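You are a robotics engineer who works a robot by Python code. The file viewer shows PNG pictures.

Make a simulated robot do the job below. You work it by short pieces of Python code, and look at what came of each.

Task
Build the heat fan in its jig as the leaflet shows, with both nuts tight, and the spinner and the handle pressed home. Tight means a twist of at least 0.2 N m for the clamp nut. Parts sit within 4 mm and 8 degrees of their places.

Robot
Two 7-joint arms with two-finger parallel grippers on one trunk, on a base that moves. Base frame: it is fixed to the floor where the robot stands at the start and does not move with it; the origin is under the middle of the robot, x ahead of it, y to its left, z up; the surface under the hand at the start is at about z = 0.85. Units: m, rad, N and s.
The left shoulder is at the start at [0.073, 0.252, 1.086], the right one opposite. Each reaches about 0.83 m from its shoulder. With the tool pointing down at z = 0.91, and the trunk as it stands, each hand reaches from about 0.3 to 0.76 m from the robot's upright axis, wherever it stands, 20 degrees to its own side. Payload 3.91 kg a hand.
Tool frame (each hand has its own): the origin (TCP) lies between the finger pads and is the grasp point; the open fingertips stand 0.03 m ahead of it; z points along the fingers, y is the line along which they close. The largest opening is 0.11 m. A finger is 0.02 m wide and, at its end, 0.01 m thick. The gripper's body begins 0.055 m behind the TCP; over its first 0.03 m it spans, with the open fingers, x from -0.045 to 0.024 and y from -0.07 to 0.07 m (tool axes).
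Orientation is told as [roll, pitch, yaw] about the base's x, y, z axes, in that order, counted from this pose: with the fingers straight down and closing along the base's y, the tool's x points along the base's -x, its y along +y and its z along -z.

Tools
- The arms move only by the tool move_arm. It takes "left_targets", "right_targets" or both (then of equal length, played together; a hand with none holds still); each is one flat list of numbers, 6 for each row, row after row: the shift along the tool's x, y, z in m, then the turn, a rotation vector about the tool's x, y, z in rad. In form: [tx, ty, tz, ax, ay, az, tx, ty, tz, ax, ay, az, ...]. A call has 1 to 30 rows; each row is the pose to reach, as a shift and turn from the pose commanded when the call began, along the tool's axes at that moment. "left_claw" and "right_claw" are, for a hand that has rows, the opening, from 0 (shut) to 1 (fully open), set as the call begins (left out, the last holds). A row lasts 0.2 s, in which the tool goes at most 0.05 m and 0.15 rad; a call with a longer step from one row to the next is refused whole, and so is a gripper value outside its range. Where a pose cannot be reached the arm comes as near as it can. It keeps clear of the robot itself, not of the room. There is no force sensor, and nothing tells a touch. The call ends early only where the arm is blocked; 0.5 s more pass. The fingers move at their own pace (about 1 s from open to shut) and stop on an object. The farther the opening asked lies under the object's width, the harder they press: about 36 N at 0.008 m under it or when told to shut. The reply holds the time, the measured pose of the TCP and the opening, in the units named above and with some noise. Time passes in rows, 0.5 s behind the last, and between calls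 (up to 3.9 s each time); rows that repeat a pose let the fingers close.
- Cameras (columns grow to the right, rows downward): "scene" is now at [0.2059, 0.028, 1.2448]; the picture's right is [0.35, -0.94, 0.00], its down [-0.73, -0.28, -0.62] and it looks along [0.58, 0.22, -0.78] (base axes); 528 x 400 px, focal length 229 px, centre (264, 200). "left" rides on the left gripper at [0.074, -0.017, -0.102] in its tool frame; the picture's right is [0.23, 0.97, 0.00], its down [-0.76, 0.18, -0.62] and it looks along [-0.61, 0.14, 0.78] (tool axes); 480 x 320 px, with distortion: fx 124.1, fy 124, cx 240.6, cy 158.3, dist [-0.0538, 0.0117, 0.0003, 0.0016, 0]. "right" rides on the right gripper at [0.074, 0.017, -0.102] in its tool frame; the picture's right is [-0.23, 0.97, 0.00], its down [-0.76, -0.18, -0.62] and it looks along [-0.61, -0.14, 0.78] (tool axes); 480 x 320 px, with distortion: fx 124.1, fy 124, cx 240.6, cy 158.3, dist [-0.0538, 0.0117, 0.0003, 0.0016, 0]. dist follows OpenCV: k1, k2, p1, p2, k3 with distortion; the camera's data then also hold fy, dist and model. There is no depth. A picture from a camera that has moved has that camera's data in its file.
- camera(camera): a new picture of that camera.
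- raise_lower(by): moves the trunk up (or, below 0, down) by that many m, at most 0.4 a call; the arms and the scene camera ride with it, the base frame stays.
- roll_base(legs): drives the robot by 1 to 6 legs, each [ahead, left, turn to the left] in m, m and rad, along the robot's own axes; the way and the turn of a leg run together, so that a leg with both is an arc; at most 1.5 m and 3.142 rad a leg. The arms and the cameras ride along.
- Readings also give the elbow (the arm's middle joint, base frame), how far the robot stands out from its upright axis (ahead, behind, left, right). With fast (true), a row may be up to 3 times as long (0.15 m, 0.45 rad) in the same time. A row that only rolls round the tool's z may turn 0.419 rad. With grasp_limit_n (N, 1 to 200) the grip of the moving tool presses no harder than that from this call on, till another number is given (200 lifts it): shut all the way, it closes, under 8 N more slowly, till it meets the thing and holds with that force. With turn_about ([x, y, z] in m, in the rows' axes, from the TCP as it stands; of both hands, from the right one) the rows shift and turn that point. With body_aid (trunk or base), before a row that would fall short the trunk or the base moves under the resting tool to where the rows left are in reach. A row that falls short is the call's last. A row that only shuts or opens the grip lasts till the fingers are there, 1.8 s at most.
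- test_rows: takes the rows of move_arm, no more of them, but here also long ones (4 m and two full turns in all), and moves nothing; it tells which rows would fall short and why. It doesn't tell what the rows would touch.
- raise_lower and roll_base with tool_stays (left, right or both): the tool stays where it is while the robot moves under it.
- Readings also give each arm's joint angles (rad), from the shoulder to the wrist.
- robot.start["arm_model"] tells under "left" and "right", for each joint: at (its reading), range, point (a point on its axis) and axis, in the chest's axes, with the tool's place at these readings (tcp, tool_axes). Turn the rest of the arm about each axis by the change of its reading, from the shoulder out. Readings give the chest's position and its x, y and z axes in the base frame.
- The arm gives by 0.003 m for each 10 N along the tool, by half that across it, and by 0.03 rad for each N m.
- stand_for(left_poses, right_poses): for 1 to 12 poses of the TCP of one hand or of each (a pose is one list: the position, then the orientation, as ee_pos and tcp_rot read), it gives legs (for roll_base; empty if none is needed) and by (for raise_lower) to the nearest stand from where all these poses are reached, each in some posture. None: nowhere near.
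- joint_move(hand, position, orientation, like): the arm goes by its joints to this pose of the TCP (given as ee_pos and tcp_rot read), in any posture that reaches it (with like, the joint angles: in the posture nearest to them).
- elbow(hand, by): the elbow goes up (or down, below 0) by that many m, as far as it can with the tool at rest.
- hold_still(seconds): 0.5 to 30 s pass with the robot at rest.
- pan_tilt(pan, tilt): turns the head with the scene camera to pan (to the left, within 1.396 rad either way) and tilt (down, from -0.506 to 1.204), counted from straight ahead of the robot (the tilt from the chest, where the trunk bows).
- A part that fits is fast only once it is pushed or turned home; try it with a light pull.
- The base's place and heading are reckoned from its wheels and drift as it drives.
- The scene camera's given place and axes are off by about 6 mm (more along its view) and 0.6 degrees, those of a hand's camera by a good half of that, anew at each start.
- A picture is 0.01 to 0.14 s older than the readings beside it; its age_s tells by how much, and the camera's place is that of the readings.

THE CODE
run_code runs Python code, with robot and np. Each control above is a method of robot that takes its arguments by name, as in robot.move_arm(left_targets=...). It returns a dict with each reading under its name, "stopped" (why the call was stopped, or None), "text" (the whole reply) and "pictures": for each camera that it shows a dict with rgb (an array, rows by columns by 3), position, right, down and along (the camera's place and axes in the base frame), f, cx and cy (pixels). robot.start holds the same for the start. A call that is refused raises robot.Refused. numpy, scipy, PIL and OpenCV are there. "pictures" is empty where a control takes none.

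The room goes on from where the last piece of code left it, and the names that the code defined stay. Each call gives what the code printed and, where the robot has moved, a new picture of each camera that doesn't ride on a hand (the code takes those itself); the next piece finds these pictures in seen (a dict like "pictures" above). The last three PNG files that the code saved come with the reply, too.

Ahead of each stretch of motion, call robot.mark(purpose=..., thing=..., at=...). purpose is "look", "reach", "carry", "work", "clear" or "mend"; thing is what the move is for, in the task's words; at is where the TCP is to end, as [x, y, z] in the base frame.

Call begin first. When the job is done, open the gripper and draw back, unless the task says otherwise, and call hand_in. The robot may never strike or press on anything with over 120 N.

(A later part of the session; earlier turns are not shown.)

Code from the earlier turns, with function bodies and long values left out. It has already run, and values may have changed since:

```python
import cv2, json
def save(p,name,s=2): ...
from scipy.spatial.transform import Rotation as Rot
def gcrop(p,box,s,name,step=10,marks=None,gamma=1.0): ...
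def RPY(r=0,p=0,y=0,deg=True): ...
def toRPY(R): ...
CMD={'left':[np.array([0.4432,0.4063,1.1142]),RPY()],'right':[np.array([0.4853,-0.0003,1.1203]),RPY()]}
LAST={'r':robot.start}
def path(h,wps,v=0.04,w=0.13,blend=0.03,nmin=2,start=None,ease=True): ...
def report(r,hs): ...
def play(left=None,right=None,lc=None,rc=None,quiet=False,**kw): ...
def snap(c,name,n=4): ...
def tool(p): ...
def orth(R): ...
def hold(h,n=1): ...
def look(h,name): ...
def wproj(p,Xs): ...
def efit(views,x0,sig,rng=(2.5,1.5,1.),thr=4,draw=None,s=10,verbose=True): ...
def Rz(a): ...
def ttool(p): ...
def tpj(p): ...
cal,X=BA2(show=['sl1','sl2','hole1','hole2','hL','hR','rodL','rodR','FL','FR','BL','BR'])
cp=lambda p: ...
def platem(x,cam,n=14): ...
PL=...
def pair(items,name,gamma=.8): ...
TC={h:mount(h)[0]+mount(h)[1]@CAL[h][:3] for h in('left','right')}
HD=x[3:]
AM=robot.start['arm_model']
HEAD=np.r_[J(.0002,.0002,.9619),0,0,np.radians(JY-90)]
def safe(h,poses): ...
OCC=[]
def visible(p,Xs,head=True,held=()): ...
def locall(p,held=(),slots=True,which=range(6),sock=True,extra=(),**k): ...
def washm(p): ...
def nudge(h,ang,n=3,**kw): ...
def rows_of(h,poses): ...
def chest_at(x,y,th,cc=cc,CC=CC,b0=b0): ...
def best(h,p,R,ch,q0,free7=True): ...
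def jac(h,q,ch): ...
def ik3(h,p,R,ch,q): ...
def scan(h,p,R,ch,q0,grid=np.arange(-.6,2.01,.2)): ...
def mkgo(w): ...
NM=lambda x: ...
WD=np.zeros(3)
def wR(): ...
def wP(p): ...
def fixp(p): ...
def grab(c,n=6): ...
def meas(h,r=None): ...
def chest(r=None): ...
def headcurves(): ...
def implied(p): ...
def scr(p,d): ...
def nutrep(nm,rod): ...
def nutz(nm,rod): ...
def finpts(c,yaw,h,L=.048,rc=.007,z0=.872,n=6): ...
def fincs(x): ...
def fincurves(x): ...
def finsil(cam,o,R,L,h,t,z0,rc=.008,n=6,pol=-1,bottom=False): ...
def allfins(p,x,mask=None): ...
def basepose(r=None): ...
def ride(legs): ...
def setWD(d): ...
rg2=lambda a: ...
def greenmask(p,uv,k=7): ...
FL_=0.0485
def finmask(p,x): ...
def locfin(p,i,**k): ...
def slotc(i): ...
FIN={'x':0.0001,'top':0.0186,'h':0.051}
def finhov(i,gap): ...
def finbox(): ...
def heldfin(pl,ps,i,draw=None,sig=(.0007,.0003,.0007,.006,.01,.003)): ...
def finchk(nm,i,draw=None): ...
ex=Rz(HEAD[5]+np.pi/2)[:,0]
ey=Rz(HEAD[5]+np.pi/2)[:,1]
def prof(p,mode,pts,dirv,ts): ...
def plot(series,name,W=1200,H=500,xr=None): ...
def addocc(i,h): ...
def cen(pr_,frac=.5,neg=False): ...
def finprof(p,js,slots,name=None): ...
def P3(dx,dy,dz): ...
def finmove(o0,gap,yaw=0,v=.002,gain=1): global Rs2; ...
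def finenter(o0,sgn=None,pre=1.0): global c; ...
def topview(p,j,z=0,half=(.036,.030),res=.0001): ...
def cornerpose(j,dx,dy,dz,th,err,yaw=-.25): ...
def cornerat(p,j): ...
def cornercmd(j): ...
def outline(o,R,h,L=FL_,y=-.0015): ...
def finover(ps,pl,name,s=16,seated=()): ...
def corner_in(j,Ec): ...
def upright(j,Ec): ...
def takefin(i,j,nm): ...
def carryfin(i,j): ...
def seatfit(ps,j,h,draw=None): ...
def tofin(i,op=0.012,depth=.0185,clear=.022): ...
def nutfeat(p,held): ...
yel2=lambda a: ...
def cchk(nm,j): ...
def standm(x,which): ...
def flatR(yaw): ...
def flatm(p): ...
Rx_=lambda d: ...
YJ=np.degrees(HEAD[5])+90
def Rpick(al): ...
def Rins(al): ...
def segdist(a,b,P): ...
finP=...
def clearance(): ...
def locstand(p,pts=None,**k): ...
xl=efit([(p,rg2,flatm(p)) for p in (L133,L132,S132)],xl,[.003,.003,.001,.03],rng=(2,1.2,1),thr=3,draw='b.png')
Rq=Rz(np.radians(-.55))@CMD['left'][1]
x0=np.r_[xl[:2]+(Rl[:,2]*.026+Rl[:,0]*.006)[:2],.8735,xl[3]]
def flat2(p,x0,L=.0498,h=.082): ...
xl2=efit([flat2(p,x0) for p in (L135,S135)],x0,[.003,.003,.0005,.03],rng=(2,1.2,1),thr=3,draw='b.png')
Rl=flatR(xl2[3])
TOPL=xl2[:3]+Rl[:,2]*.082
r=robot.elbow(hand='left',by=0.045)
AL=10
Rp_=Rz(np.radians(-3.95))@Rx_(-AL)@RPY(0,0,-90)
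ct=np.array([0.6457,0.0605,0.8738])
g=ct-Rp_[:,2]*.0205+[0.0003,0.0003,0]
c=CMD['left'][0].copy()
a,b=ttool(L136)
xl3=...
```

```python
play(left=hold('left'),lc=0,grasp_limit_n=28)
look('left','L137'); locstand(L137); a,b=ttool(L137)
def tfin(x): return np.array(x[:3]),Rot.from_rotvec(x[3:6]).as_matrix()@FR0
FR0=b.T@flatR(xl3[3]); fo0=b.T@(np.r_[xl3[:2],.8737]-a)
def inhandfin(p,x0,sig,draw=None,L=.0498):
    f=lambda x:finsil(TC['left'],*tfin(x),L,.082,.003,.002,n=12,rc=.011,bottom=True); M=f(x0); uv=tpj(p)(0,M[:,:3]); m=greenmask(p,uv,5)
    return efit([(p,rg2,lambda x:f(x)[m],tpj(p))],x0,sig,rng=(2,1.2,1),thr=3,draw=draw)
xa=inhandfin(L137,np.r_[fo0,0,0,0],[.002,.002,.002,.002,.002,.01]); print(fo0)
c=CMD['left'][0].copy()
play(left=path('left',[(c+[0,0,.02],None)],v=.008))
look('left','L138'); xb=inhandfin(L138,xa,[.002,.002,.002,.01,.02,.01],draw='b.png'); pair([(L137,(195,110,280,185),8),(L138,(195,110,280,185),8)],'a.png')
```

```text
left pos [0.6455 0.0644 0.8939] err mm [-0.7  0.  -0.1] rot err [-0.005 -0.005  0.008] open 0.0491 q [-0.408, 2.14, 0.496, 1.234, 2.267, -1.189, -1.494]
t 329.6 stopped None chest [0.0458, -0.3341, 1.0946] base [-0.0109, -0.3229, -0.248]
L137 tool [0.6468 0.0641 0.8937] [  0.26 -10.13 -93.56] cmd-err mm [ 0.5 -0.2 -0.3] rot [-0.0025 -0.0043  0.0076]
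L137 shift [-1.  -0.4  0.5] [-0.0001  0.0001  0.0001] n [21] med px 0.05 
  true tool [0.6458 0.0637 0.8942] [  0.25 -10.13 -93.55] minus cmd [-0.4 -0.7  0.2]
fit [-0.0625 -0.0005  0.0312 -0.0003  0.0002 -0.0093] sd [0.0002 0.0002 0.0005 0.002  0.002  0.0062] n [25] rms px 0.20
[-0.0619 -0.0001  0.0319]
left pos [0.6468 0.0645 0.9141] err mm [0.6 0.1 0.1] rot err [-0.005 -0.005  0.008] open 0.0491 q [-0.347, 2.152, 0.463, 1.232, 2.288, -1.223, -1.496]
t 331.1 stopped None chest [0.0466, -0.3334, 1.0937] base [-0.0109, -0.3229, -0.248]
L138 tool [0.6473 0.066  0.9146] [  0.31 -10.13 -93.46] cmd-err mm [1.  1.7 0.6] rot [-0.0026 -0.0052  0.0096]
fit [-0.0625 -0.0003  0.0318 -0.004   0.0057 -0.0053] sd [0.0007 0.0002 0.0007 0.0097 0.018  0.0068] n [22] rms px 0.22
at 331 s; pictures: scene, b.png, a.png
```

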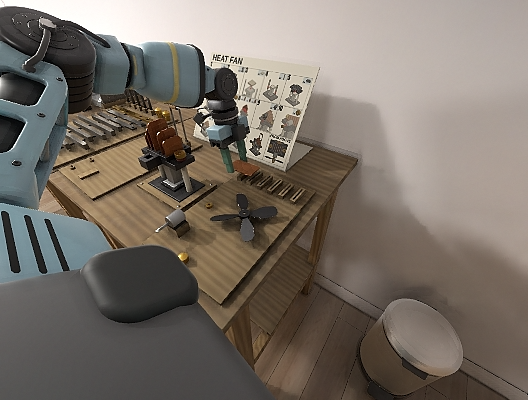

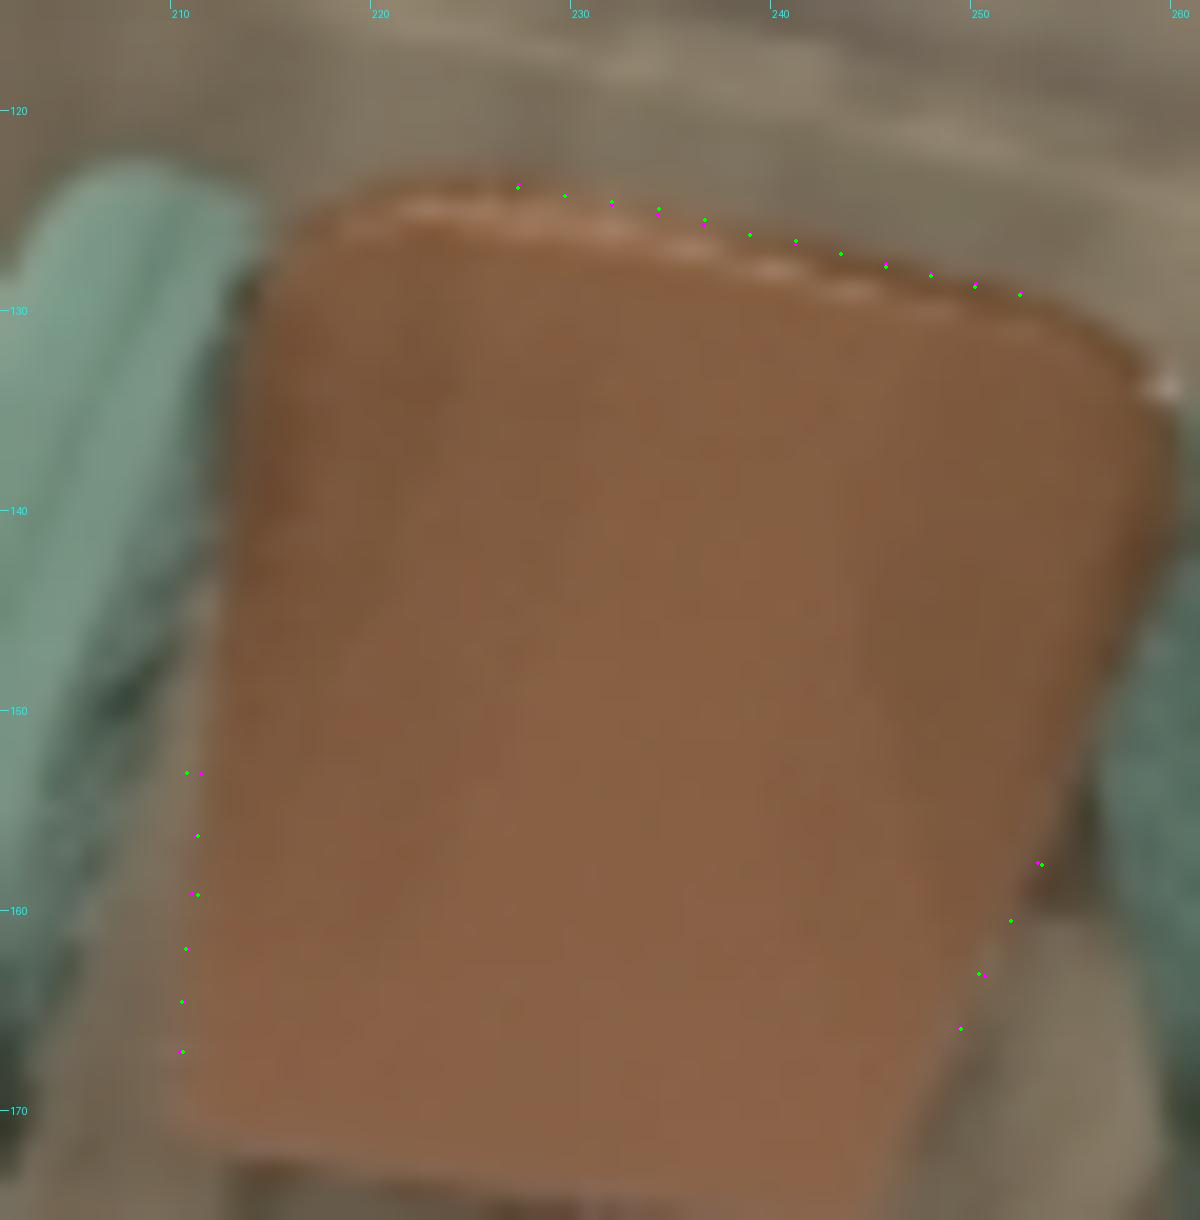

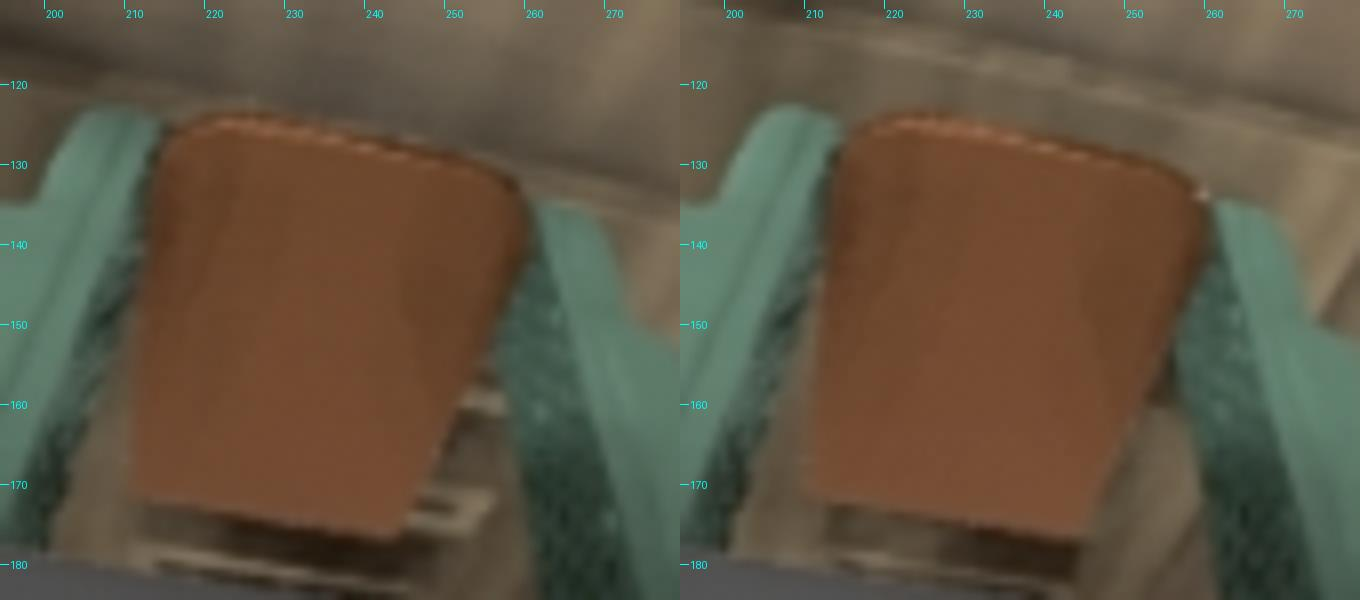

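```python
import inspect
print(finP, FL_, FIN, HD, OCC)
print(np.array(AM['left']['range']))
```

```text
[[0.4949 0.2188 1.0126]
 [0.5188 0.2169 1.0126]
 [0.5428 0.215  1.0126]
 [0.4938 0.2048 1.0283]
 [0.5177 0.2029 1.0283]
 [0.5417 0.2011 1.0283]
 [0.4927 0.1909 1.044 ]
 [0.5166 0.189  1.044 ]
 [0.5406 0.1871 1.044 ]
 [0.4916 0.177  1.044 ]
 [0.5155 0.1751 1.044 ]
 [0.5394 0.1732 1.044 ]
 [0.4905 0.163  1.0283]
 [0.5144 0.1611 1.0283]
 [0.5383 0.1592 1.0283]
 [0.4894 0.1491 1.0126]
 [0.5133 0.1472 1.0126]
 [0.5372 0.1453 1.0126]] 0.0485 {'x': np.float64(0.00025904932519233624), 'top': np.float64(0.023297857319720276), 'h': 0.0824} [ 0.014   0.0016  0.025   0.0107 -0.0479  0.008 ] [(array([0.5114, 0.126 , 0.    ]), array([[1., 0., 0.],
       [0., 1., 0.],
       [0., 0., 1.]]), [-0.013, -0.013, 0.966], [0.013, 0.013, 0.98]), (array([0.5203, 0.2377, 0.    ]), array([[1., 0., 0.],
       [0., 1., 0.],
       [0., 0., 1.]]), [-0.013, -0.013, 0.966], [0.013, 0.013, 0.98]), (array([0.5188, 0.2169, 0.9616]), array([[ 0.9969,  0.0788,  0.    ],
       [-0.0788,  0.9969, -0.    ],
       [-0.    ,  0.    ,  1.    ]]), [-0.025, -0.002, 0], [0.025, 0.002, 0.051]), (array([0.5177, 0.2029, 0.9616]), array([[ 0.9969,  0.0788,  0.    ],
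       [-0.0788,  0.9969, -0.    ],
       [-0.    ,  0.    ,  1.    ]]), [-0.025, -0.002, 0], [0.025, 0.002, 0.066]), (array([0.5166, 0.189 , 0.9616]), array([[ 0.9969,  0.0788,  0.    ],
       [-0.0788,  0.9969, -0.    ],
       [-0.    ,  0.    ,  1.    ]]), [-0.025, -0.002, 0], [0.025, 0.002, 0.0824]), (array([0.5133, 0.1472, 0.9616]), array([[ 0.9969,  0.0788,  0.    ],
       [-0.0788,  0.9969, -0.    ],
       [-0.    ,  0.    ,  1.    ]]), [-0.025, -0.002, 0], [0.025, 0.002, 0.051]), (array([0.5144, 0.1611, 0.9616]), array([[ 0.9969,  0.0788,  0.    ],
       [-0.0788,  0.9969, -0.    ],
       [-0.    ,  0.    ,  1.    ]]), [-0.025, -0.002, 0], [0.025, 0.002, 0.0667])]
[[-1.1519  2.9671]
 [-0.4014  2.5656]
 [-2.5656  2.5656]
 [ 0.0349  2.5133]
 [-2.8623  2.8623]
 [-2.0071  2.0071]
 [-3.002   3.002 ]]
at 331 s; pictures: none, as the robot has not moved
```

```python
p=snap('left','L139'); save(p,'a.png',3); s=snap('scene','S139'); save(s,'b.png',2)
```

```text
at 331 s; pictures: a.png, b.png
```

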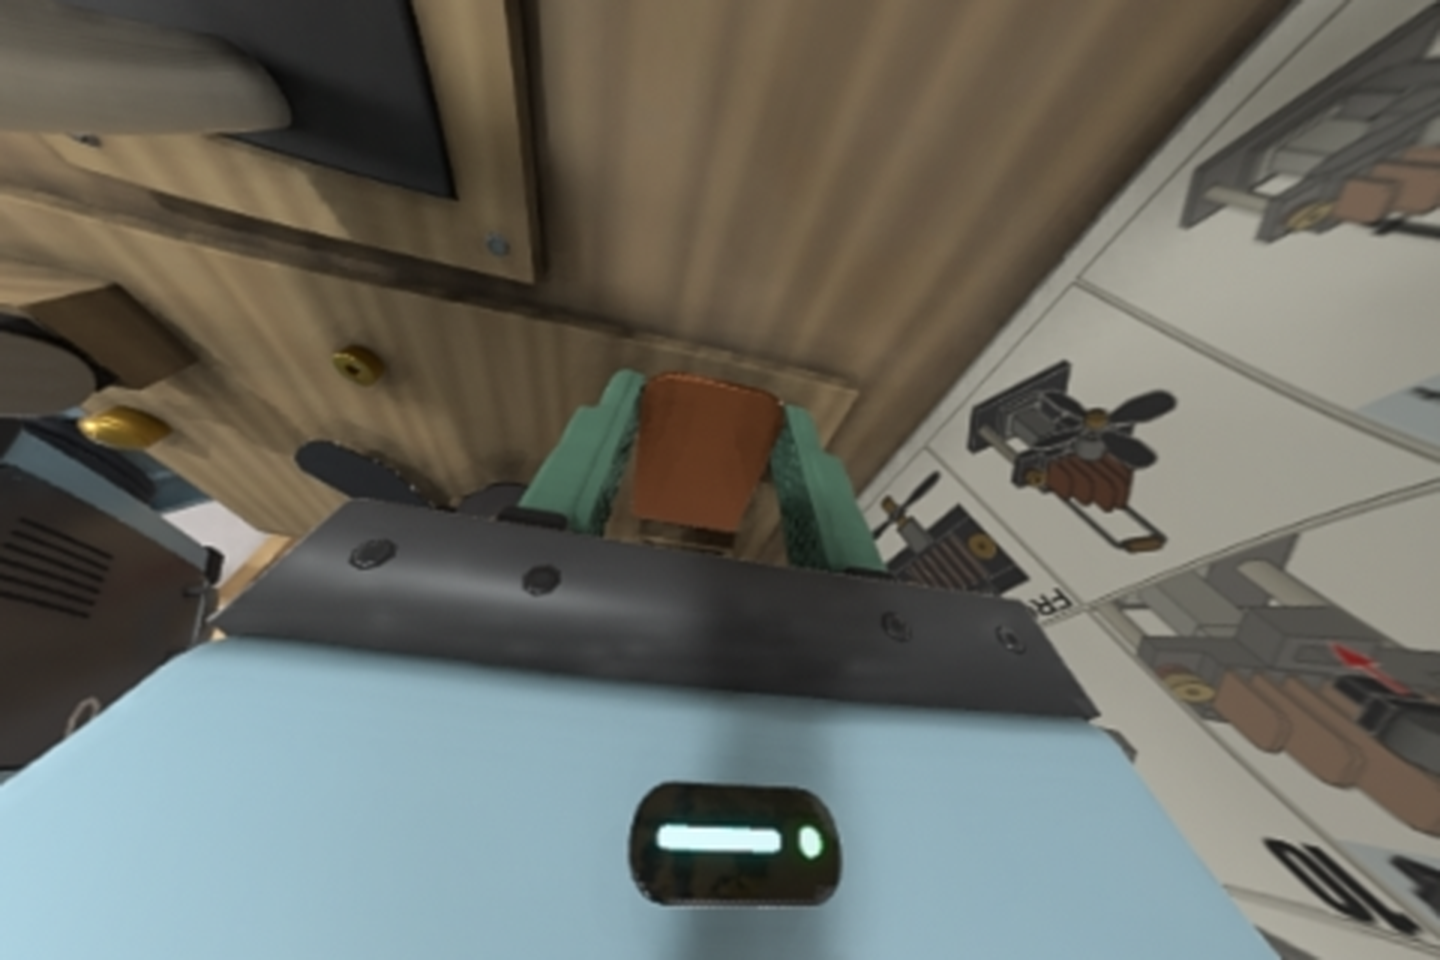

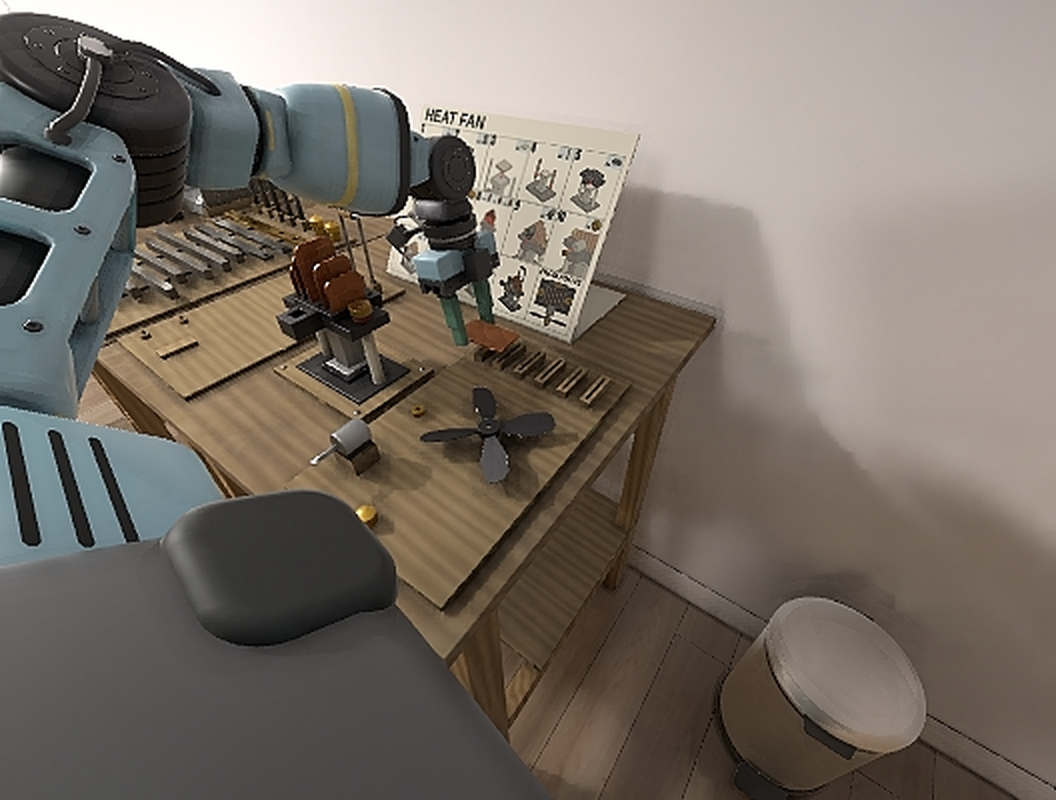

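```python
xf=(xa+xb)/2
o_t,F_t=tfin(xf); print(o_t,F_t)
def finpose(j,dx,dy,dz,th=0,err=np.zeros(3),yaw=-.35,lean=0,xf_=None,L=.0492,corner=True):
    """tool pose that puts the fin's front bottom corner (dx,dy,dz mm) off its place at the slot rim; th tips it about the slot normal (front corner lower)"""
    o_t,F_t=tfin(xf if xf_ is None else xf_)
    Rj=Rz(HEAD[5]+np.pi/2+np.radians(yaw))
    Fw=Rj@Rot.from_rotvec([0,-np.radians(th),0]).as_matrix()@Rx_(lean)   # columns: length(+ex), thickness(+ey), up
    R=Fw@orth(F_t).T
    c_t=o_t-F_t[:,0]*L/2
    pt=slotc(j)+ex*(-L/2+dx*1e-3)+ey*(dy*1e-3)+[0,0,dz*1e-3]
    return (pt-R@c_t-err,R)
print(np.linalg.det(F_t))
P,R=finpose(3,0,0,0); print(P,R, np.degrees(toRPY(R)))
q0=np.array(LAST['r']['left_joint angles']); ch=chest()
print(jac('left',q0,ch)[3])
for dxx,dz in ((0,-11),(0,5),(0,30),(80,30)):
    P,R=finpose(3,dxx,0,dz)
    q=q0.copy()
    for g in np.arange(-1.4,1.7,.2):
        best=None
        for seed in (q,np.array([-.35,2.15,g,1.6,2.0,-1.8,-1.5]),np.array([0,1.5,g,1.6,1.5,-1.8,-1.5])):
            qq=seed.copy(); qq[2]=g; q1,ok,pts=ik3('left',P,R,ch,qq)
            if ok and q1[3]>0 and q1[5]<0: best=(q1,pts);break
        if best: q=best[0]; print(dxx,dz,round(g,1),np.round(q,2),np.round(best[1][3],3))
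    print()
```

```text
[-0.0625 -0.0004  0.0315] [[ 0.0043  0.1788  0.9839]
 [ 1.     -0.0035 -0.0037]
 [ 0.0028  0.9839 -0.1788]]
0.9999999999999997
[0.5144 0.1551 1.0397] [[ 0.0195  0.9961  0.0863]
 [ 0.1778 -0.0884  0.9801]
 [ 0.9839 -0.0037 -0.1788]] [ -1.1956  79.695  -96.2482]
[[ 0.1067 -0.1583  1.0834]
 [ 0.1237 -0.0904  1.0834]
 [ 0.1852 -0.0198  1.1181]
 [ 0.3519  0.1316  1.1851]
 [ 0.453   0.1378  1.1684]
 [ 0.6474  0.099   1.1023]
 [ 0.6472  0.0893  1.0482]]
0 -11 -1.4 [-0.94  3.7  -1.4   2.07  3.3  -0.23 -1.71] [ 0.374 -0.31   1.106]
0 -11 -1.2 [-0.76  3.66 -1.2   2.07  2.55 -0.27 -1.03] [ 0.375 -0.299  1.155]
0 -11 -1.0 [-0.58  3.58 -1.    2.07  2.09 -0.41 -0.64] [ 0.374 -0.276  1.204]
0 -11 -0.8 [-0.41  3.46 -0.8   2.07  1.83 -0.61 -0.48] [ 0.371 -0.237  1.254]
0 -11 -0.6 [-0.25  3.27 -0.6   2.07  1.65 -0.87 -0.41] [ 0.364 -0.178  1.299]
0 -11 -0.4 [-0.11  3.01 -0.4   2.07  1.48 -1.18 -0.41] [ 0.352 -0.092  1.328]
0 -11 -0.2 [-0.01  2.69 -0.2   2.07  1.31 -1.53 -0.48] [0.335 0.011 1.321]
0 -11 -0.0 [ 0.03  2.37 -0.    2.07  1.11 -1.86 -0.6 ] [0.318 0.1   1.277]
0 -11 0.2 [-0.01  2.12  0.2   2.07  0.91 -2.09 -0.76] [0.307 0.153 1.221]
0 -11 0.4 [-0.11  1.97  0.4   2.07  0.74 -2.21 -0.9 ] [0.301 0.177 1.178]
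0 -11 0.6 [-0.25  1.88  0.6   2.07  0.62 -2.28 -1.  ] [0.298 0.188 1.148]
0 -11 0.8 [-0.41  1.83  0.8   2.07  0.52 -2.32 -1.09] [0.296 0.193 1.127]
0 -11 1.0 [-0.58  1.79  1.    2.07  0.45 -2.35 -1.15] [0.294 0.196 1.111]
0 -11 1.2 [-0.76  1.78  1.2   2.07  0.38 -2.36 -1.21] [0.293 0.197 1.099]
0 -11 1.4 [-0.94  1.77  1.4   2.07  0.33 -2.38 -1.27] [0.293 0.198 1.087]
0 -11 1.6 [-1.12  1.76  1.6   2.07  0.27 -2.39 -1.32] [0.292 0.198 1.076]

0 5 -1.4 [-0.89  3.7  -1.4   2.07  3.27 -0.24 -1.72] [ 0.373 -0.31   1.12 ]
0 5 -1.2 [-0.71  3.66 -1.2   2.07  2.54 -0.28 -1.06] [ 0.372 -0.298  1.168]
0 5 -1.0 [-0.54  3.58 -1.    2.07  2.09 -0.42 -0.69] [ 0.368 -0.275  1.217]
0 5 -0.8 [-0.37  3.46 -0.8   2.07  1.83 -0.62 -0.52] [ 0.363 -0.235  1.266]
0 5 -0.6 [-0.21  3.27 -0.6   2.07  1.65 -0.88 -0.46] [ 0.354 -0.175  1.311]
0 5 -0.4 [-0.07  3.01 -0.4   2.07  1.49 -1.19 -0.46] [ 0.34  -0.089  1.338]
0 5 -0.2 [ 0.04  2.69 -0.2   2.07  1.31 -1.55 -0.52] [0.324 0.014 1.33 ]
0 5 -0.0 [ 0.08  2.37 -0.    2.07  1.11 -1.87 -0.65] [0.309 0.103 1.283]
0 5 0.2 [ 0.04  2.12  0.2   2.07  0.91 -2.1  -0.8 ] [0.3   0.155 1.226]
0 5 0.4 [-0.07  1.97  0.4   2.07  0.74 -2.23 -0.94] [0.296 0.178 1.182]
0 5 0.6 [-0.21  1.88  0.6   2.07  0.61 -2.29 -1.05] [0.294 0.189 1.152]
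0 5 0.8 [-0.37  1.83  0.8   2.07  0.52 -2.33 -1.14] [0.293 0.194 1.131]
0 5 1.0 [-0.54  1.79  1.    2.07  0.44 -2.36 -1.2 ] [0.293 0.196 1.116]
0 5 1.2 [-0.71  1.77  1.2   2.07  0.38 -2.38 -1.26] [0.292 0.198 1.103]
0 5 1.4 [-0.89  1.76  1.4   2.07  0.32 -2.39 -1.32] [0.292 0.198 1.091]
0 5 1.6 [-1.07  1.76  1.6   2.07  0.26 -2.4  -1.37] [0.292 0.198 1.081]

0 30 -1.4 [-0.82  3.7  -1.4   2.07  3.21 -0.25 -1.74] [ 0.37  -0.309  1.141]
0 30 -1.2 [-0.64  3.66 -1.2   2.07  2.53 -0.3  -1.12] [ 0.365 -0.296  1.189]
0 30 -1.0 [-0.47  3.58 -1.    2.07  2.1  -0.44 -0.77] [ 0.359 -0.272  1.237]
0 30 -0.8 [-0.3   3.46 -0.8   2.07  1.84 -0.64 -0.6 ] [ 0.35  -0.232  1.285]
0 30 -0.6 [-0.14  3.27 -0.6   2.07  1.66 -0.89 -0.53] [ 0.338 -0.171  1.327]
0 30 -0.4 [ 0.    3.01 -0.4   2.07  1.49 -1.21 -0.53] [ 0.323 -0.084  1.352]
0 30 -0.2 [ 0.11  2.69 -0.2   2.07  1.32 -1.56 -0.59] [0.307 0.018 1.341]
0 30 -0.0 [ 0.15  2.37 -0.    2.07  1.11 -1.89 -0.72] [0.296 0.106 1.292]
0 30 0.2 [ 0.11  2.12  0.2   2.07  0.91 -2.11 -0.87] [0.291 0.157 1.234]
0 30 0.4 [ 0.    1.97  0.4   2.07  0.74 -2.24 -1.01] [0.289 0.18  1.19 ]
0 30 0.6 [-0.14  1.88  0.6   2.07  0.61 -2.31 -1.12] [0.29 0.19 1.16]
0 30 0.8 [-0.29  1.83  0.8   2.07  0.51 -2.35 -1.21] [0.29  0.194 1.138]
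0 30 1.0 [-0.46  1.79  1.    2.07  0.43 -2.37 -1.28] [0.29  0.197 1.123]
0 30 1.2 [-0.64  1.78  1.2   2.07  0.37 -2.39 -1.34] [0.291 0.198 1.109]
0 30 1.4 [-0.82  1.77  1.4   2.07  0.31 -2.4  -1.39] [0.292 0.198 1.098]
0 30 1.6 [-1.    1.76  1.6   2.07  0.25 -2.41 -1.45] [0.292 0.198 1.087]

80 30 -1.4 [-0.85  3.6  -1.4   1.75  3.17 -0.46 -1.68] [ 0.393 -0.282  1.135]
80 30 -1.2 [-0.69  3.56 -1.2   1.75  2.75 -0.49 -1.34] [ 0.389 -0.27   1.178]
80 30 -1.0 [-0.54  3.49 -1.    1.75  2.38 -0.58 -1.06] [ 0.385 -0.248  1.22 ]
80 30 -0.8 [-0.4   3.38 -0.8   1.75  2.09 -0.73 -0.88] [ 0.379 -0.214  1.26 ]
80 30 -0.6 [-0.27  3.23 -0.6   1.75  1.85 -0.93 -0.77] [ 0.372 -0.166  1.294]
80 30 -0.4 [-0.17  3.04 -0.4   1.75  1.65 -1.16 -0.72] [ 0.364 -0.104  1.316]
80 30 -0.2 [-0.1   2.82 -0.2   1.75  1.45 -1.41 -0.72] [ 0.355 -0.033  1.318]
80 30 -0.0 [-0.07  2.59 -0.    1.75  1.27 -1.65 -0.78] [0.348 0.033 1.298]
80 30 0.2 [-0.1   2.39  0.2   1.75  1.08 -1.85 -0.86] [0.344 0.084 1.264]
80 30 0.4 [-0.17  2.24  0.4   1.75  0.92 -1.99 -0.96] [0.342 0.118 1.228]
80 30 0.6 [-0.27  2.13  0.6   1.75  0.77 -2.09 -1.06] [0.341 0.138 1.196]
80 30 0.8 [-0.4   2.05  0.8   1.75  0.64 -2.16 -1.16] [0.341 0.149 1.168]
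80 30 1.0 [-0.54  2.    1.    1.75  0.52 -2.21 -1.24] [0.341 0.156 1.145]
80 30 1.2 [-0.69  1.97  1.2   1.75  0.41 -2.24 -1.33] [0.341 0.16  1.125]
80 30 1.4 [-0.85  1.95  1.4   1.75  0.31 -2.26 -1.41] [0.342 0.162 1.106]
80 30 1.6 [-1.01  1.95  1.6   1.75  0.21 -2.28 -1.48] [0.343 0.162 1.088]
at 331 s; pictures: none, as the robot has not moved
```

```python
cc1,CC1=chest(); bb=np.array(LAST['r']['robot x, y, heading']); print(cc1,bb)
def chest_at2(x,y,th): return chest_at(x,y,th,cc1,CC1,bb)
print(chest_at2(bb[0],bb[1],np.degrees(bb[2]))[0], chest_at(bb[0],bb[1],np.degrees(bb[2]))[0])
RG=np.array(AM['left']['range'])
def best(p,R,ch,seeds,grid=np.arange(-1.0,2.41,.2),minz=None):
    out=[]
    for sd in seeds:
        for side in (grid[grid>=sd[2]],grid[grid<sd[2]][::-1]):
            q=np.array(sd,float)
            for g in side:
                q[2]=g; q1,ok,pts=ik3('left',np.array(p),R,ch,q)
                if not ok: continue
                q=q1; qq=q.copy(); qq[[4,6]]=(qq[[4,6]]+np.pi)%(2*np.pi)-np.pi
                m=np.minimum(qq-RG[:,0],RG[:,1]-qq); m[3]=min(m[3],qq[3]-.35)
                if minz and pts[3][2]<minz: continue
                out.append((m.min(),m.argmin()+1,qq,pts[3]))
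    return max(out,key=lambda o:o[0]) if out else (-9,0,None,None)
Rj=Rz(np.radians(YJ))
tasks={'fin':(*finpose(3,0,0,0),[[0,2.3,0,1.8,1.1,-1.8,-.6]]),
 'finnow':(np.array([.646,.064,1.0]),CMD['left'][1],[q0]),
 'mpick':(np.array([.41,.043,.915]),Rj@RPY(0,-15,0),[[0,2,.3,1.8,2,-1.2,0]]),
 'mplace':(np.array([.46,.186,1.01]),Rj@RPY(0,-15,0),[[0,2,.3,1.8,2,-1.2,0]]),
 'cpick':(np.array([.492,.039,.89]),Rj@RPY(0,0,0),[[0,2,.3,1.8,2,-1.2,0]]),
 'rpick':(np.array([.50,-.065,.90]),Rj@RPY(0,0,0),[[0,2,.3,1.8,2,-1.2,0]]),
 'spick':(np.array([.36,-.03,.89]),Rj@RPY(0,0,0),[[0,2,.3,1.8,2,-1.2,0]]),
 'ins':(np.array([.41,.19,1.0]),Rj@RPY(0,-90,0),[[0,1.5,.3,2.2,2,-.8,0],[0,1.5,.3,2.2,0,.8,0]]),
 'ins0':(np.array([.36,.195,1.0]),Rj@RPY(0,-90,0),[[0,1.5,.3,2.2,2,-.8,0],[0,1.5,.3,2.2,0,.8,0]])}
for bx,by,th in [(bb[0],bb[1],np.degrees(bb[2])),(-.1,-.3,-14.2),(-.15,-.288,-14.2),(-.2,-.275,-14.2),(-.25,-.262,-14.2),(-.15,-.35,-14.2),(-.2,-.35,-14.2),(-.2,-.2,-14.2)]:
    ch_=chest_at2(bx,by,th); s=''
    for k,(p_,R_,sd) in tasks.items():
        m=best(p_,R_,ch_,sd,minz=1.0); s+=' %s %.2f(j%d)'%(k,m[0],m[1])
    print(np.round([bx,by,th],2),s)
```

```text
[ 0.0458 -0.3307  1.0937] [-0.0109 -0.3229 -0.248 ]
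[ 0.0458 -0.3307  1.0937] [ 0.0439 -0.3344  1.091 ]
[ -0.01  -0.32 -14.21]  fin 0.14(j6) finnow 0.48(j2) mpick 0.06(j4) mplace 0.28(j1) cpick 0.49(j4) rpick 0.44(j4) spick -0.04(j4) ins -0.60(j1) ins0 -1.20(j1)
[ -0.1  -0.3 -14.2]  fin 0.10(j2) finnow -9.00(j0) mpick 0.32(j4) mplace 0.38(j2) cpick 0.62(j2) rpick 0.43(j2) spick 0.25(j4) ins 0.30(j4) ins0 -0.32(j1)
[ -0.15  -0.29 -14.2 ]  fin 0.11(j2) finnow -9.00(j0) mpick 0.49(j4) mplace 0.67(j6) cpick 0.50(j2) rpick 0.32(j2) spick 0.43(j4) ins 0.34(j2) ins0 0.28(j4)
[ -0.2   -0.28 -14.2 ]  fin 0.10(j6) finnow -9.00(j0) mpick 0.67(j4) mplace 0.63(j2) cpick 0.33(j2) rpick 0.19(j2) spick 0.54(j2) ins 0.48(j4) ins0 0.35(j2)
[ -0.25  -0.26 -14.2 ]  fin 0.05(j2) finnow -9.00(j0) mpick 0.55(j2) mplace 0.55(j2) cpick 0.17(j2) rpick -0.02(j2) spick 0.40(j2) ins 0.60(j4) ins0 0.46(j4)
[ -0.15  -0.35 -14.2 ]  fin 0.23(j6) finnow -9.00(j0) mpick 0.57(j4) mplace 0.64(j2) cpick 0.54(j2) rpick 0.41(j2) spick 0.47(j4) ins 0.37(j1) ins0 -0.14(j1)
[ -0.2   -0.35 -14.2 ]  fin 0.22(j6) finnow -9.00(j0) mpick 0.77(j4) mplace 0.65(j2) cpick 0.41(j2) rpick 0.29(j2) spick 0.65(j6) ins 0.51(j2) ins0 0.38(j1)
[ -0.2  -0.2 -14.2]  fin -0.01(j2) finnow -9.00(j0) mpick 0.54(j2) mplace 0.60(j2) cpick 0.24(j2) rpick 0.04(j2) spick 0.38(j2) ins 0.31(j4) ins0 0.18(j4)
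at 331 s; pictures: none, as the robot has not moved
```

```python
p=snap('right','R139'); save(p,'a.png',2)
print(WD)
```

```text
[-0.0008  0.0027  0.    ]
at 331 s; pictures: a.png
```

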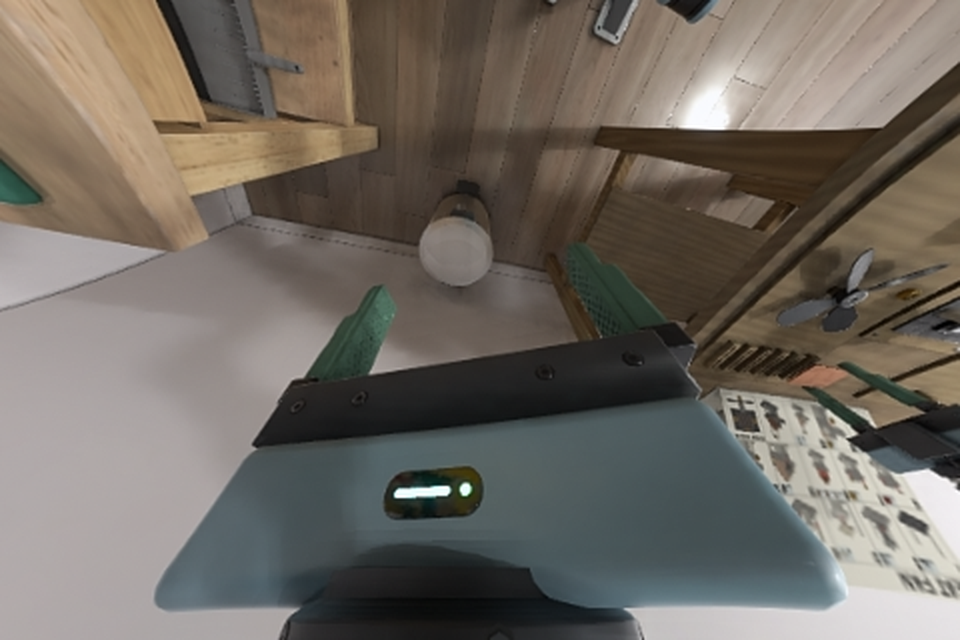

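```python
robot.mark(purpose='mend',thing='last tall fin',at=[0.514,0.155,1.03])
pp=safe('left',path('left',[((0.646,0.06,0.96),None),((0.64,0.03,1.04),None)],v=.032))
r=play(left=pp); clearance()
p=look('left','L140'); 
def inhandfin2(p,x0,sig,draw=None,L=.0492,vmax=180):
    f=lambda x:finsil(TC['left'],*tfin(x),L,.0824,.003,.002,n=12,rc=.011,bottom=True); M=f(x0); uv=tpj(p)(0,M[:,:3])
    g=cv2.dilate(((p['rgb'][...,1].astype(int)-p['rgb'][...,0])>4).astype(np.uint8),np.ones((5,5)))
    m=(g[uv[:,1].round().astype(int),uv[:,0].round().astype(int)]==0)&(uv[:,1]<vmax)
    return efit([(p,rg2,lambda x:f(x)[m],tpj(p))],x0,sig,rng=(2,1.2,1),thr=3,draw=draw)
SG=[.002,.001,.002,.02,.05,.02]
xc=inhandfin2(p,xf,SG,draw='a.png'); xd=inhandfin2(L139,xf,SG)
```

```text
left pos [0.6407 0.03   1.0408] err mm [ 0.7 -0.   0.8] rot err [-0.005 -0.005  0.008] open 0.0491 q [-0.148, 2.234, 0.515, 1.215, 2.311, -1.463, -1.393]
t 332.7 stopped None chest [0.0467, -0.3335, 1.0937] base [-0.0109, -0.3229, -0.248]
elbow [0.338 0.117 1.234] wrist [0.642 0.063 1.228] forearm axis to fins 0.206
L140 tool [0.641  0.0318 1.0407] [  0.29 -10.14 -93.51] cmd-err mm [1.  1.8 0.7] rot [-0.0027 -0.0048  0.0085]
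fit [-0.0613 -0.0003  0.0312 -0.0142  0.0315 -0.0201] sd [0.0004 0.0002 0.0003 0.01   0.0048 0.006 ] n [40] rms px 0.20
fit [-0.0609 -0.0003  0.0305 -0.0198  0.0338 -0.019 ] sd [0.0004 0.0002 0.0003 0.0104 0.005  0.0061] n [40] rms px 0.19
at 333 s; pictures: scene, a.png
```

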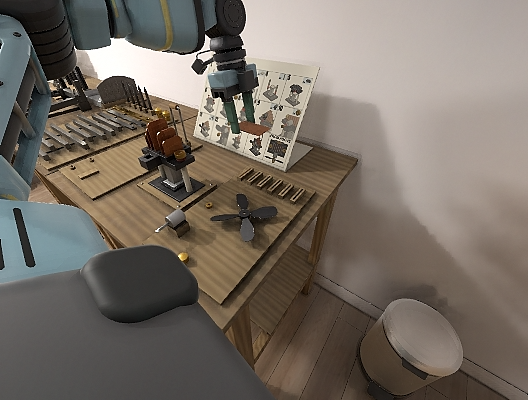

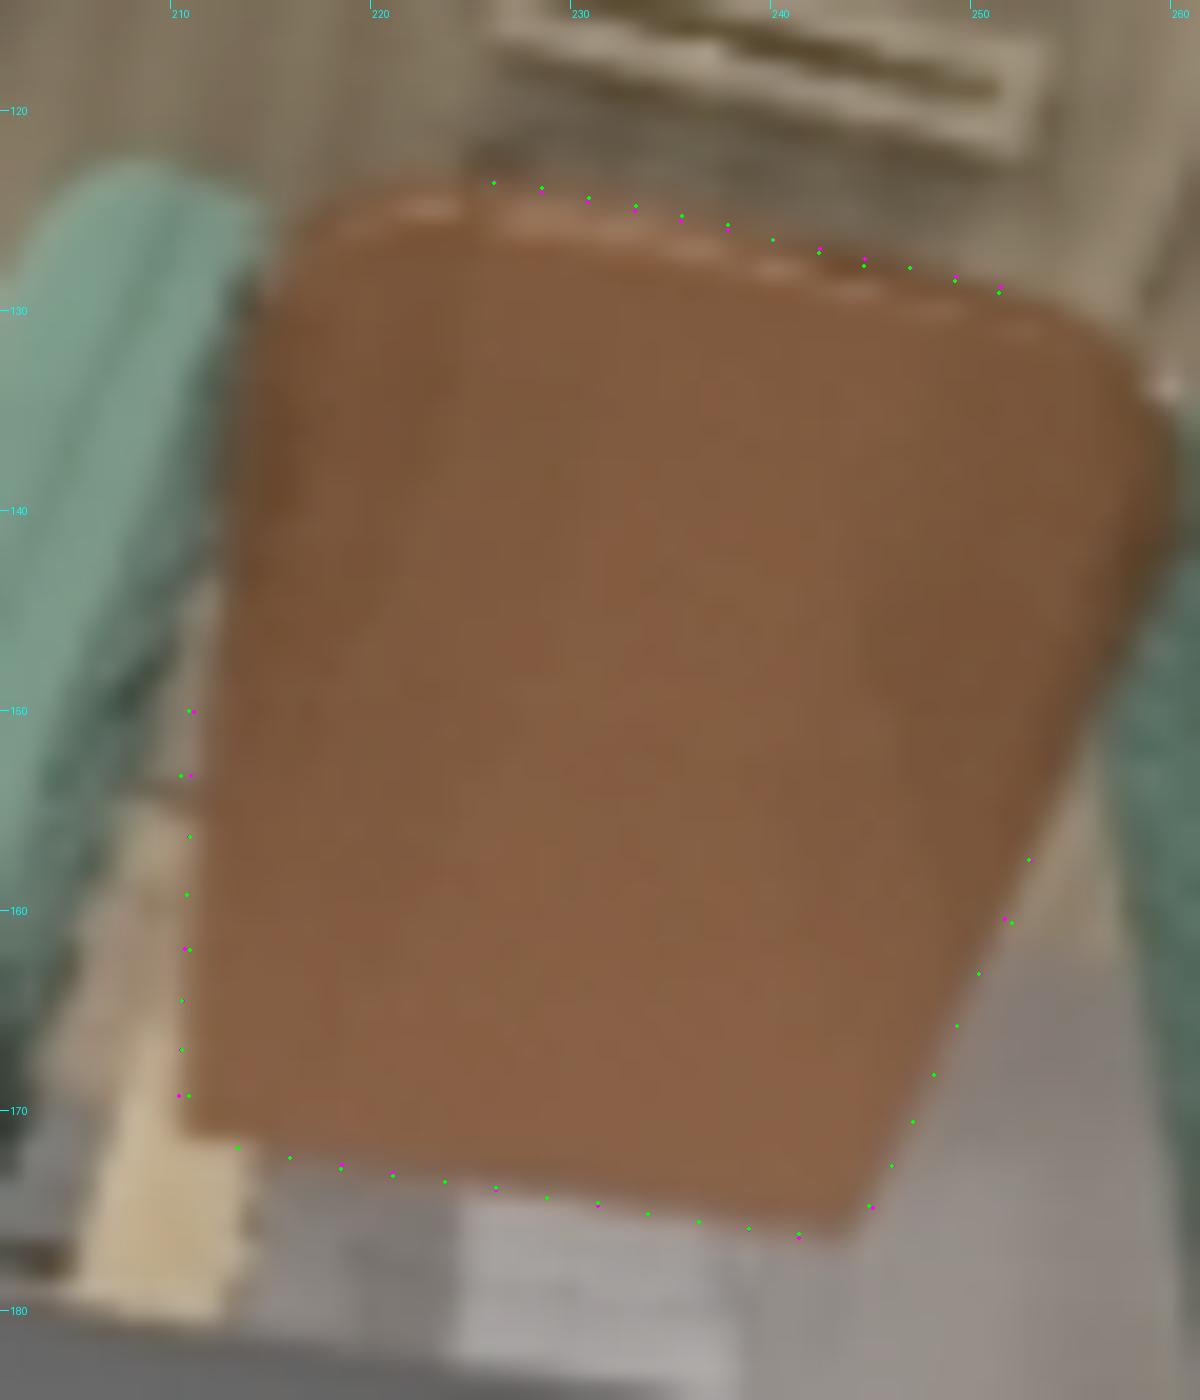

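```python
r=ride([[-0.168,-0.07,0.0]]); clearance()
p=look('left','L141'); save(p,'a.png',3); s=snap('scene','S141'); save(s,'b.png',2)
```

```text
left pos [0.4641 0.0009 1.0413] err mm [-5.3 -4.5  1.3] rot err [-0.005 -0.005  0.005] open 0.0491 q [-0.147, 2.232, 0.515, 1.216, 2.309, -1.461, -1.393]
right pos [ 0.2924 -0.61    1.0409] err mm [-8.3 -2.2  1. ] rot err [ 0.001  0.    -0.001] open 0.1101 q [2.379, 0.527, -1.508, 1.59, -1.332, 1.761, -2.66]
t 334.5 stopped None chest [-0.1304, -0.3614, 1.0933] base [-0.1808, -0.3488, -0.246]
[]
elbow [0.161 0.089 1.234] wrist [0.465 0.036 1.228] forearm axis to fins 0.234
L141 tool [0.4636 0.0025 1.0423] [  0.33 -10.08 -93.66] cmd-err mm [-5.8 -2.9  2.3] rot [-0.0018 -0.0056  0.004 ]
at 335 s; pictures: scene, a.png, b.png
```

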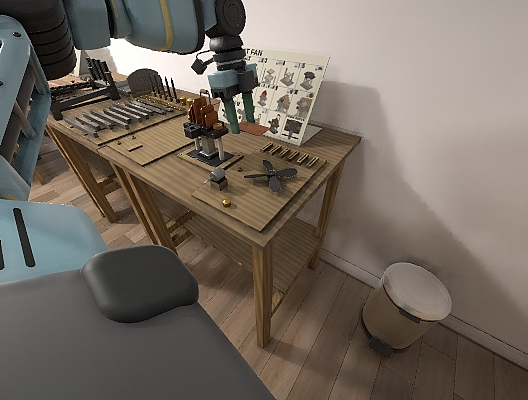

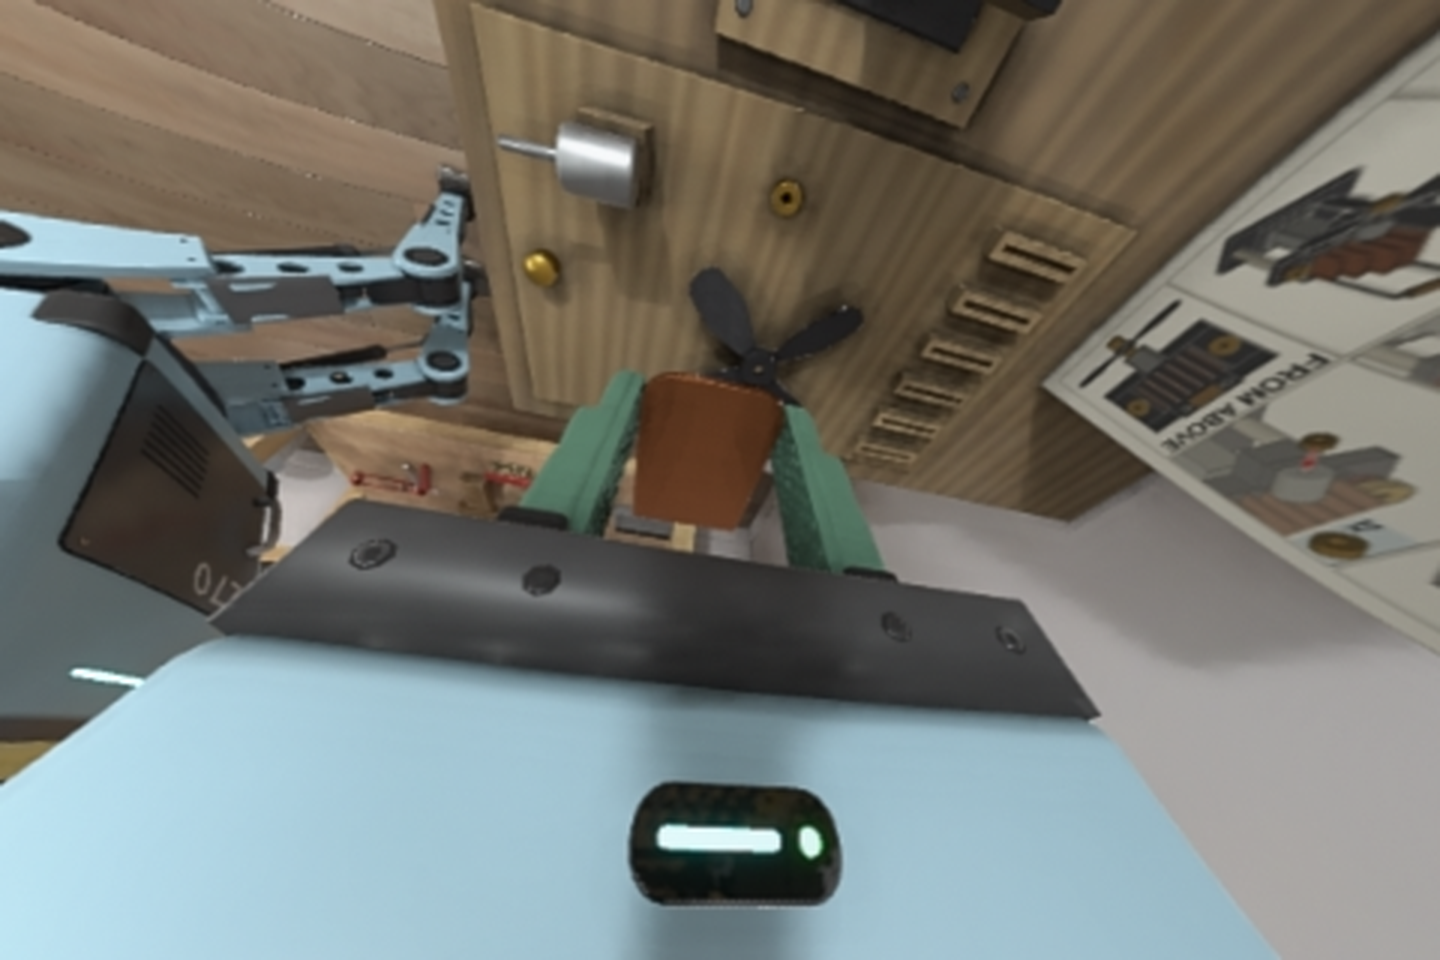

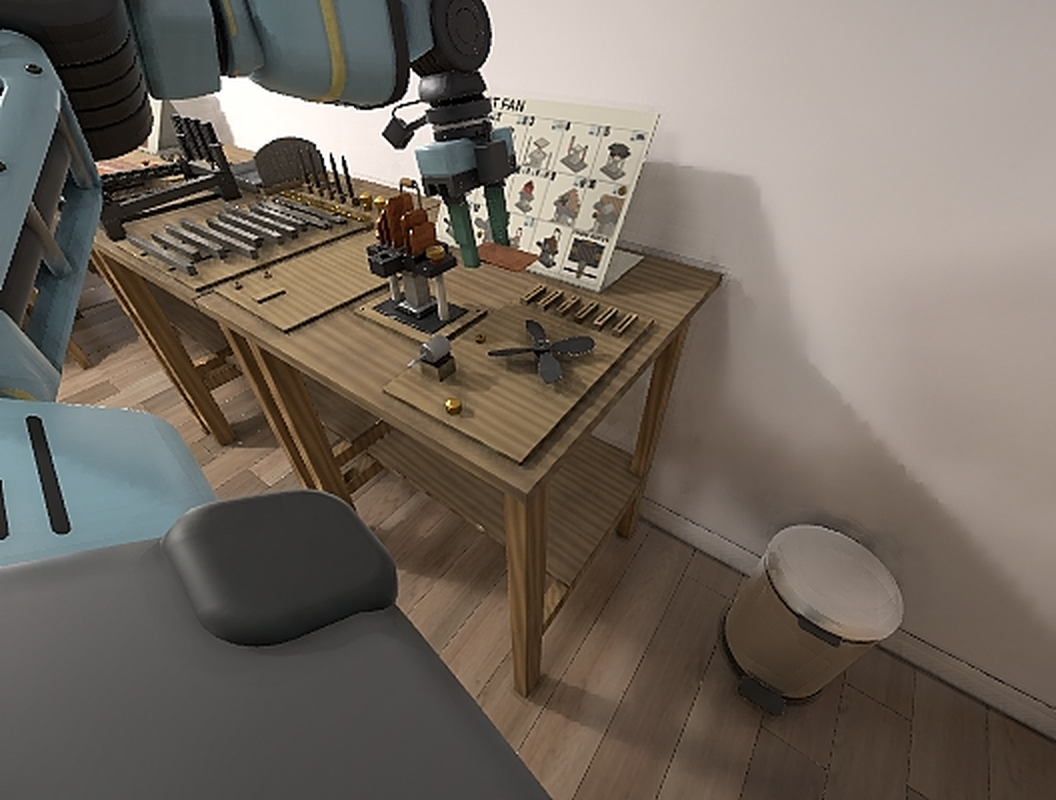

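```python
m,Rm=meas('left'); a_,b_=tool(L141); print(m,a_)
CMD['left']=[ (m+a_)/2-np.array([.0007,.0005,.0009]), Rz(-.003)@CMD['left'][1]]
m2,_=meas('right'); CMD['right'][0]=m2-[0,0,.001]
L141['cmd']={h:list(CMD[h]) for h in CMD}
print(X)
print(PL)
mk=np.array([np.ravel(wproj(L141,X[k]))[:2] for k in X]); print(dict(zip(X,mk.round(1).tolist())))
M=platem(PL,cp(L141),24)
gcrop(L141,(140,0,390,140),6,'a.png',marks=np.vstack([mk,wproj(L141,M[:,:3])]),gamma=.7)
```

```text
[0.4641 0.0009 1.0413] [0.4636 0.0025 1.0423]
{'FL': array([0.4663, 0.2673, 0.8611]), 'FR': array([0.4536, 0.1058, 0.8606]), 'BR': array([0.5642, 0.0966, 0.8621]), 'BL': array([0.5777, 0.2584, 0.8604]), 'rodL': array([0.5203, 0.2378, 0.9772]), 'rodR': array([0.5114, 0.1259, 0.9776]), 'nut1': array([0.4007, 0.3655, 0.8745]), 'nut2': array([0.5945, 0.3339, 0.8744]), 'collar': array([0.4929, 0.0392, 0.8676]), 'hub': array([ 0.501 , -0.0645,  0.8829]), 'sl1': array([0.7166, 0.4817, 0.9454]), 'sl2': array([0.7116, 0.4273, 0.9452]), 'hole1': array([0.5447, 0.4649, 0.8749]), 'hole2': array([0.655 , 0.4473, 0.875 ]), 'red1': array([0.4053, 0.5149, 0.8725]), 'red2': array([0.4602, 0.5096, 0.8715]), 'tipshaft': array([0.351 , 0.0452, 0.9012]), 'c1': array([0.4631, 0.429 , 0.9412]), 'c2': array([0.4523, 0.4772, 0.9404]), 'c3': array([0.4992, 0.4865, 0.9417]), 'c4': array([0.5097, 0.4393, 0.9428]), 'm1': array([0.3926, 0.4168, 0.8725]), 'm2': array([0.3965, 0.4569, 0.8728]), 'm3': array([0.4367, 0.4528, 0.8734]), 'm4': array([0.4326, 0.4124, 0.8728]), 'hR': array([0.6905, 0.3147, 0.8828]), 'hL': array([0.6953, 0.363 , 0.8836]), 'hh1': array([0.5818, 0.4978, 0.8819]), 'hh2': array([0.6291, 0.4901, 0.882 ]), 'sock': array([0.5924, 0.4088, 0.8845]), 'bo1': array([0.5745, 0.3925, 0.8846]), 'bo2': array([0.6047, 0.387 ,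 0.8839]), 's6a': array([0.6308, 0.4261, 0.8856]), 's6b': array([0.6391, 0.4764, 0.8856]), 's5a': array([0.6167, 0.4282, 0.8856]), 's5b': array([0.6247, 0.4778, 0.8856]), 'ear3': array([0.6726, 0.4731, 0.875 ]), 'ear4': array([0.6626, 0.4164, 0.875 ]), 'lug2': array([0.6427, 0.5002, 0.8768])}
[ 0.5159  0.1818 -0.0789  0.0456  0.0704  0.8602  0.8617]
{'FL': [6669.9, -41323.8], 'FR': [247.7, 4.5], 'BR': [318.6, 33.2], 'BL': [4059.2, -6945.1], 'rodL': [-4511757.9, 9686519.6], 'rodR': [349.8, -52.3], 'nut1': [317.7, 38401.0], 'nut2': [-1238986830.4, 2195946259.2], 'collar': [262.1, 67.8], 'hub': [252.8, 124.1], 'sl1': [-217.4, 656.7], 'sl2': [-944.3, 1371.4], 'hole1': [-396.2, 1862.8], 'hole2': [-4100.4, 6647.0], 'red1': [209.6, 702.5], 'red2': [128.8, 801.7], 'tipshaft': [168.1, 49.9], 'c1': [162.0, 573.4], 'c2': [190.6, 459.5], 'c3': [155.1, 454.3], 'c4': [110.7, 560.6], 'm1': [246.4, 3612.4], 'm2': [214.9, 1372.4], 'm3': [75.6, 1618.8], 'm4': [-213.5, 4954.6], 'hR': [27794924.1, -29831719.6], 'hL': [-2410871.7, 2724899.1], 'hh1': [-162.4, 1034.4], 'hh2': [-497.4, 1427.7], 'sock': [-5374.2, 10808.7], 'bo1': [-9469.0, 20246.3], 'bo2': [-24726.9, 43598.6], 's6a': [-4156.0, 7158.9], 's6b': [-757.5, 1772.4], 's5a': [-3067.3, 5797.0], 's5b': [-590.8, 1591.6], 'ear3': [-2027.6, 3408.6], 'ear4': [-20108.2, 28649.2], 'lug2': [-549.1, 1463.1]}
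at 335 s; pictures: a.png
```

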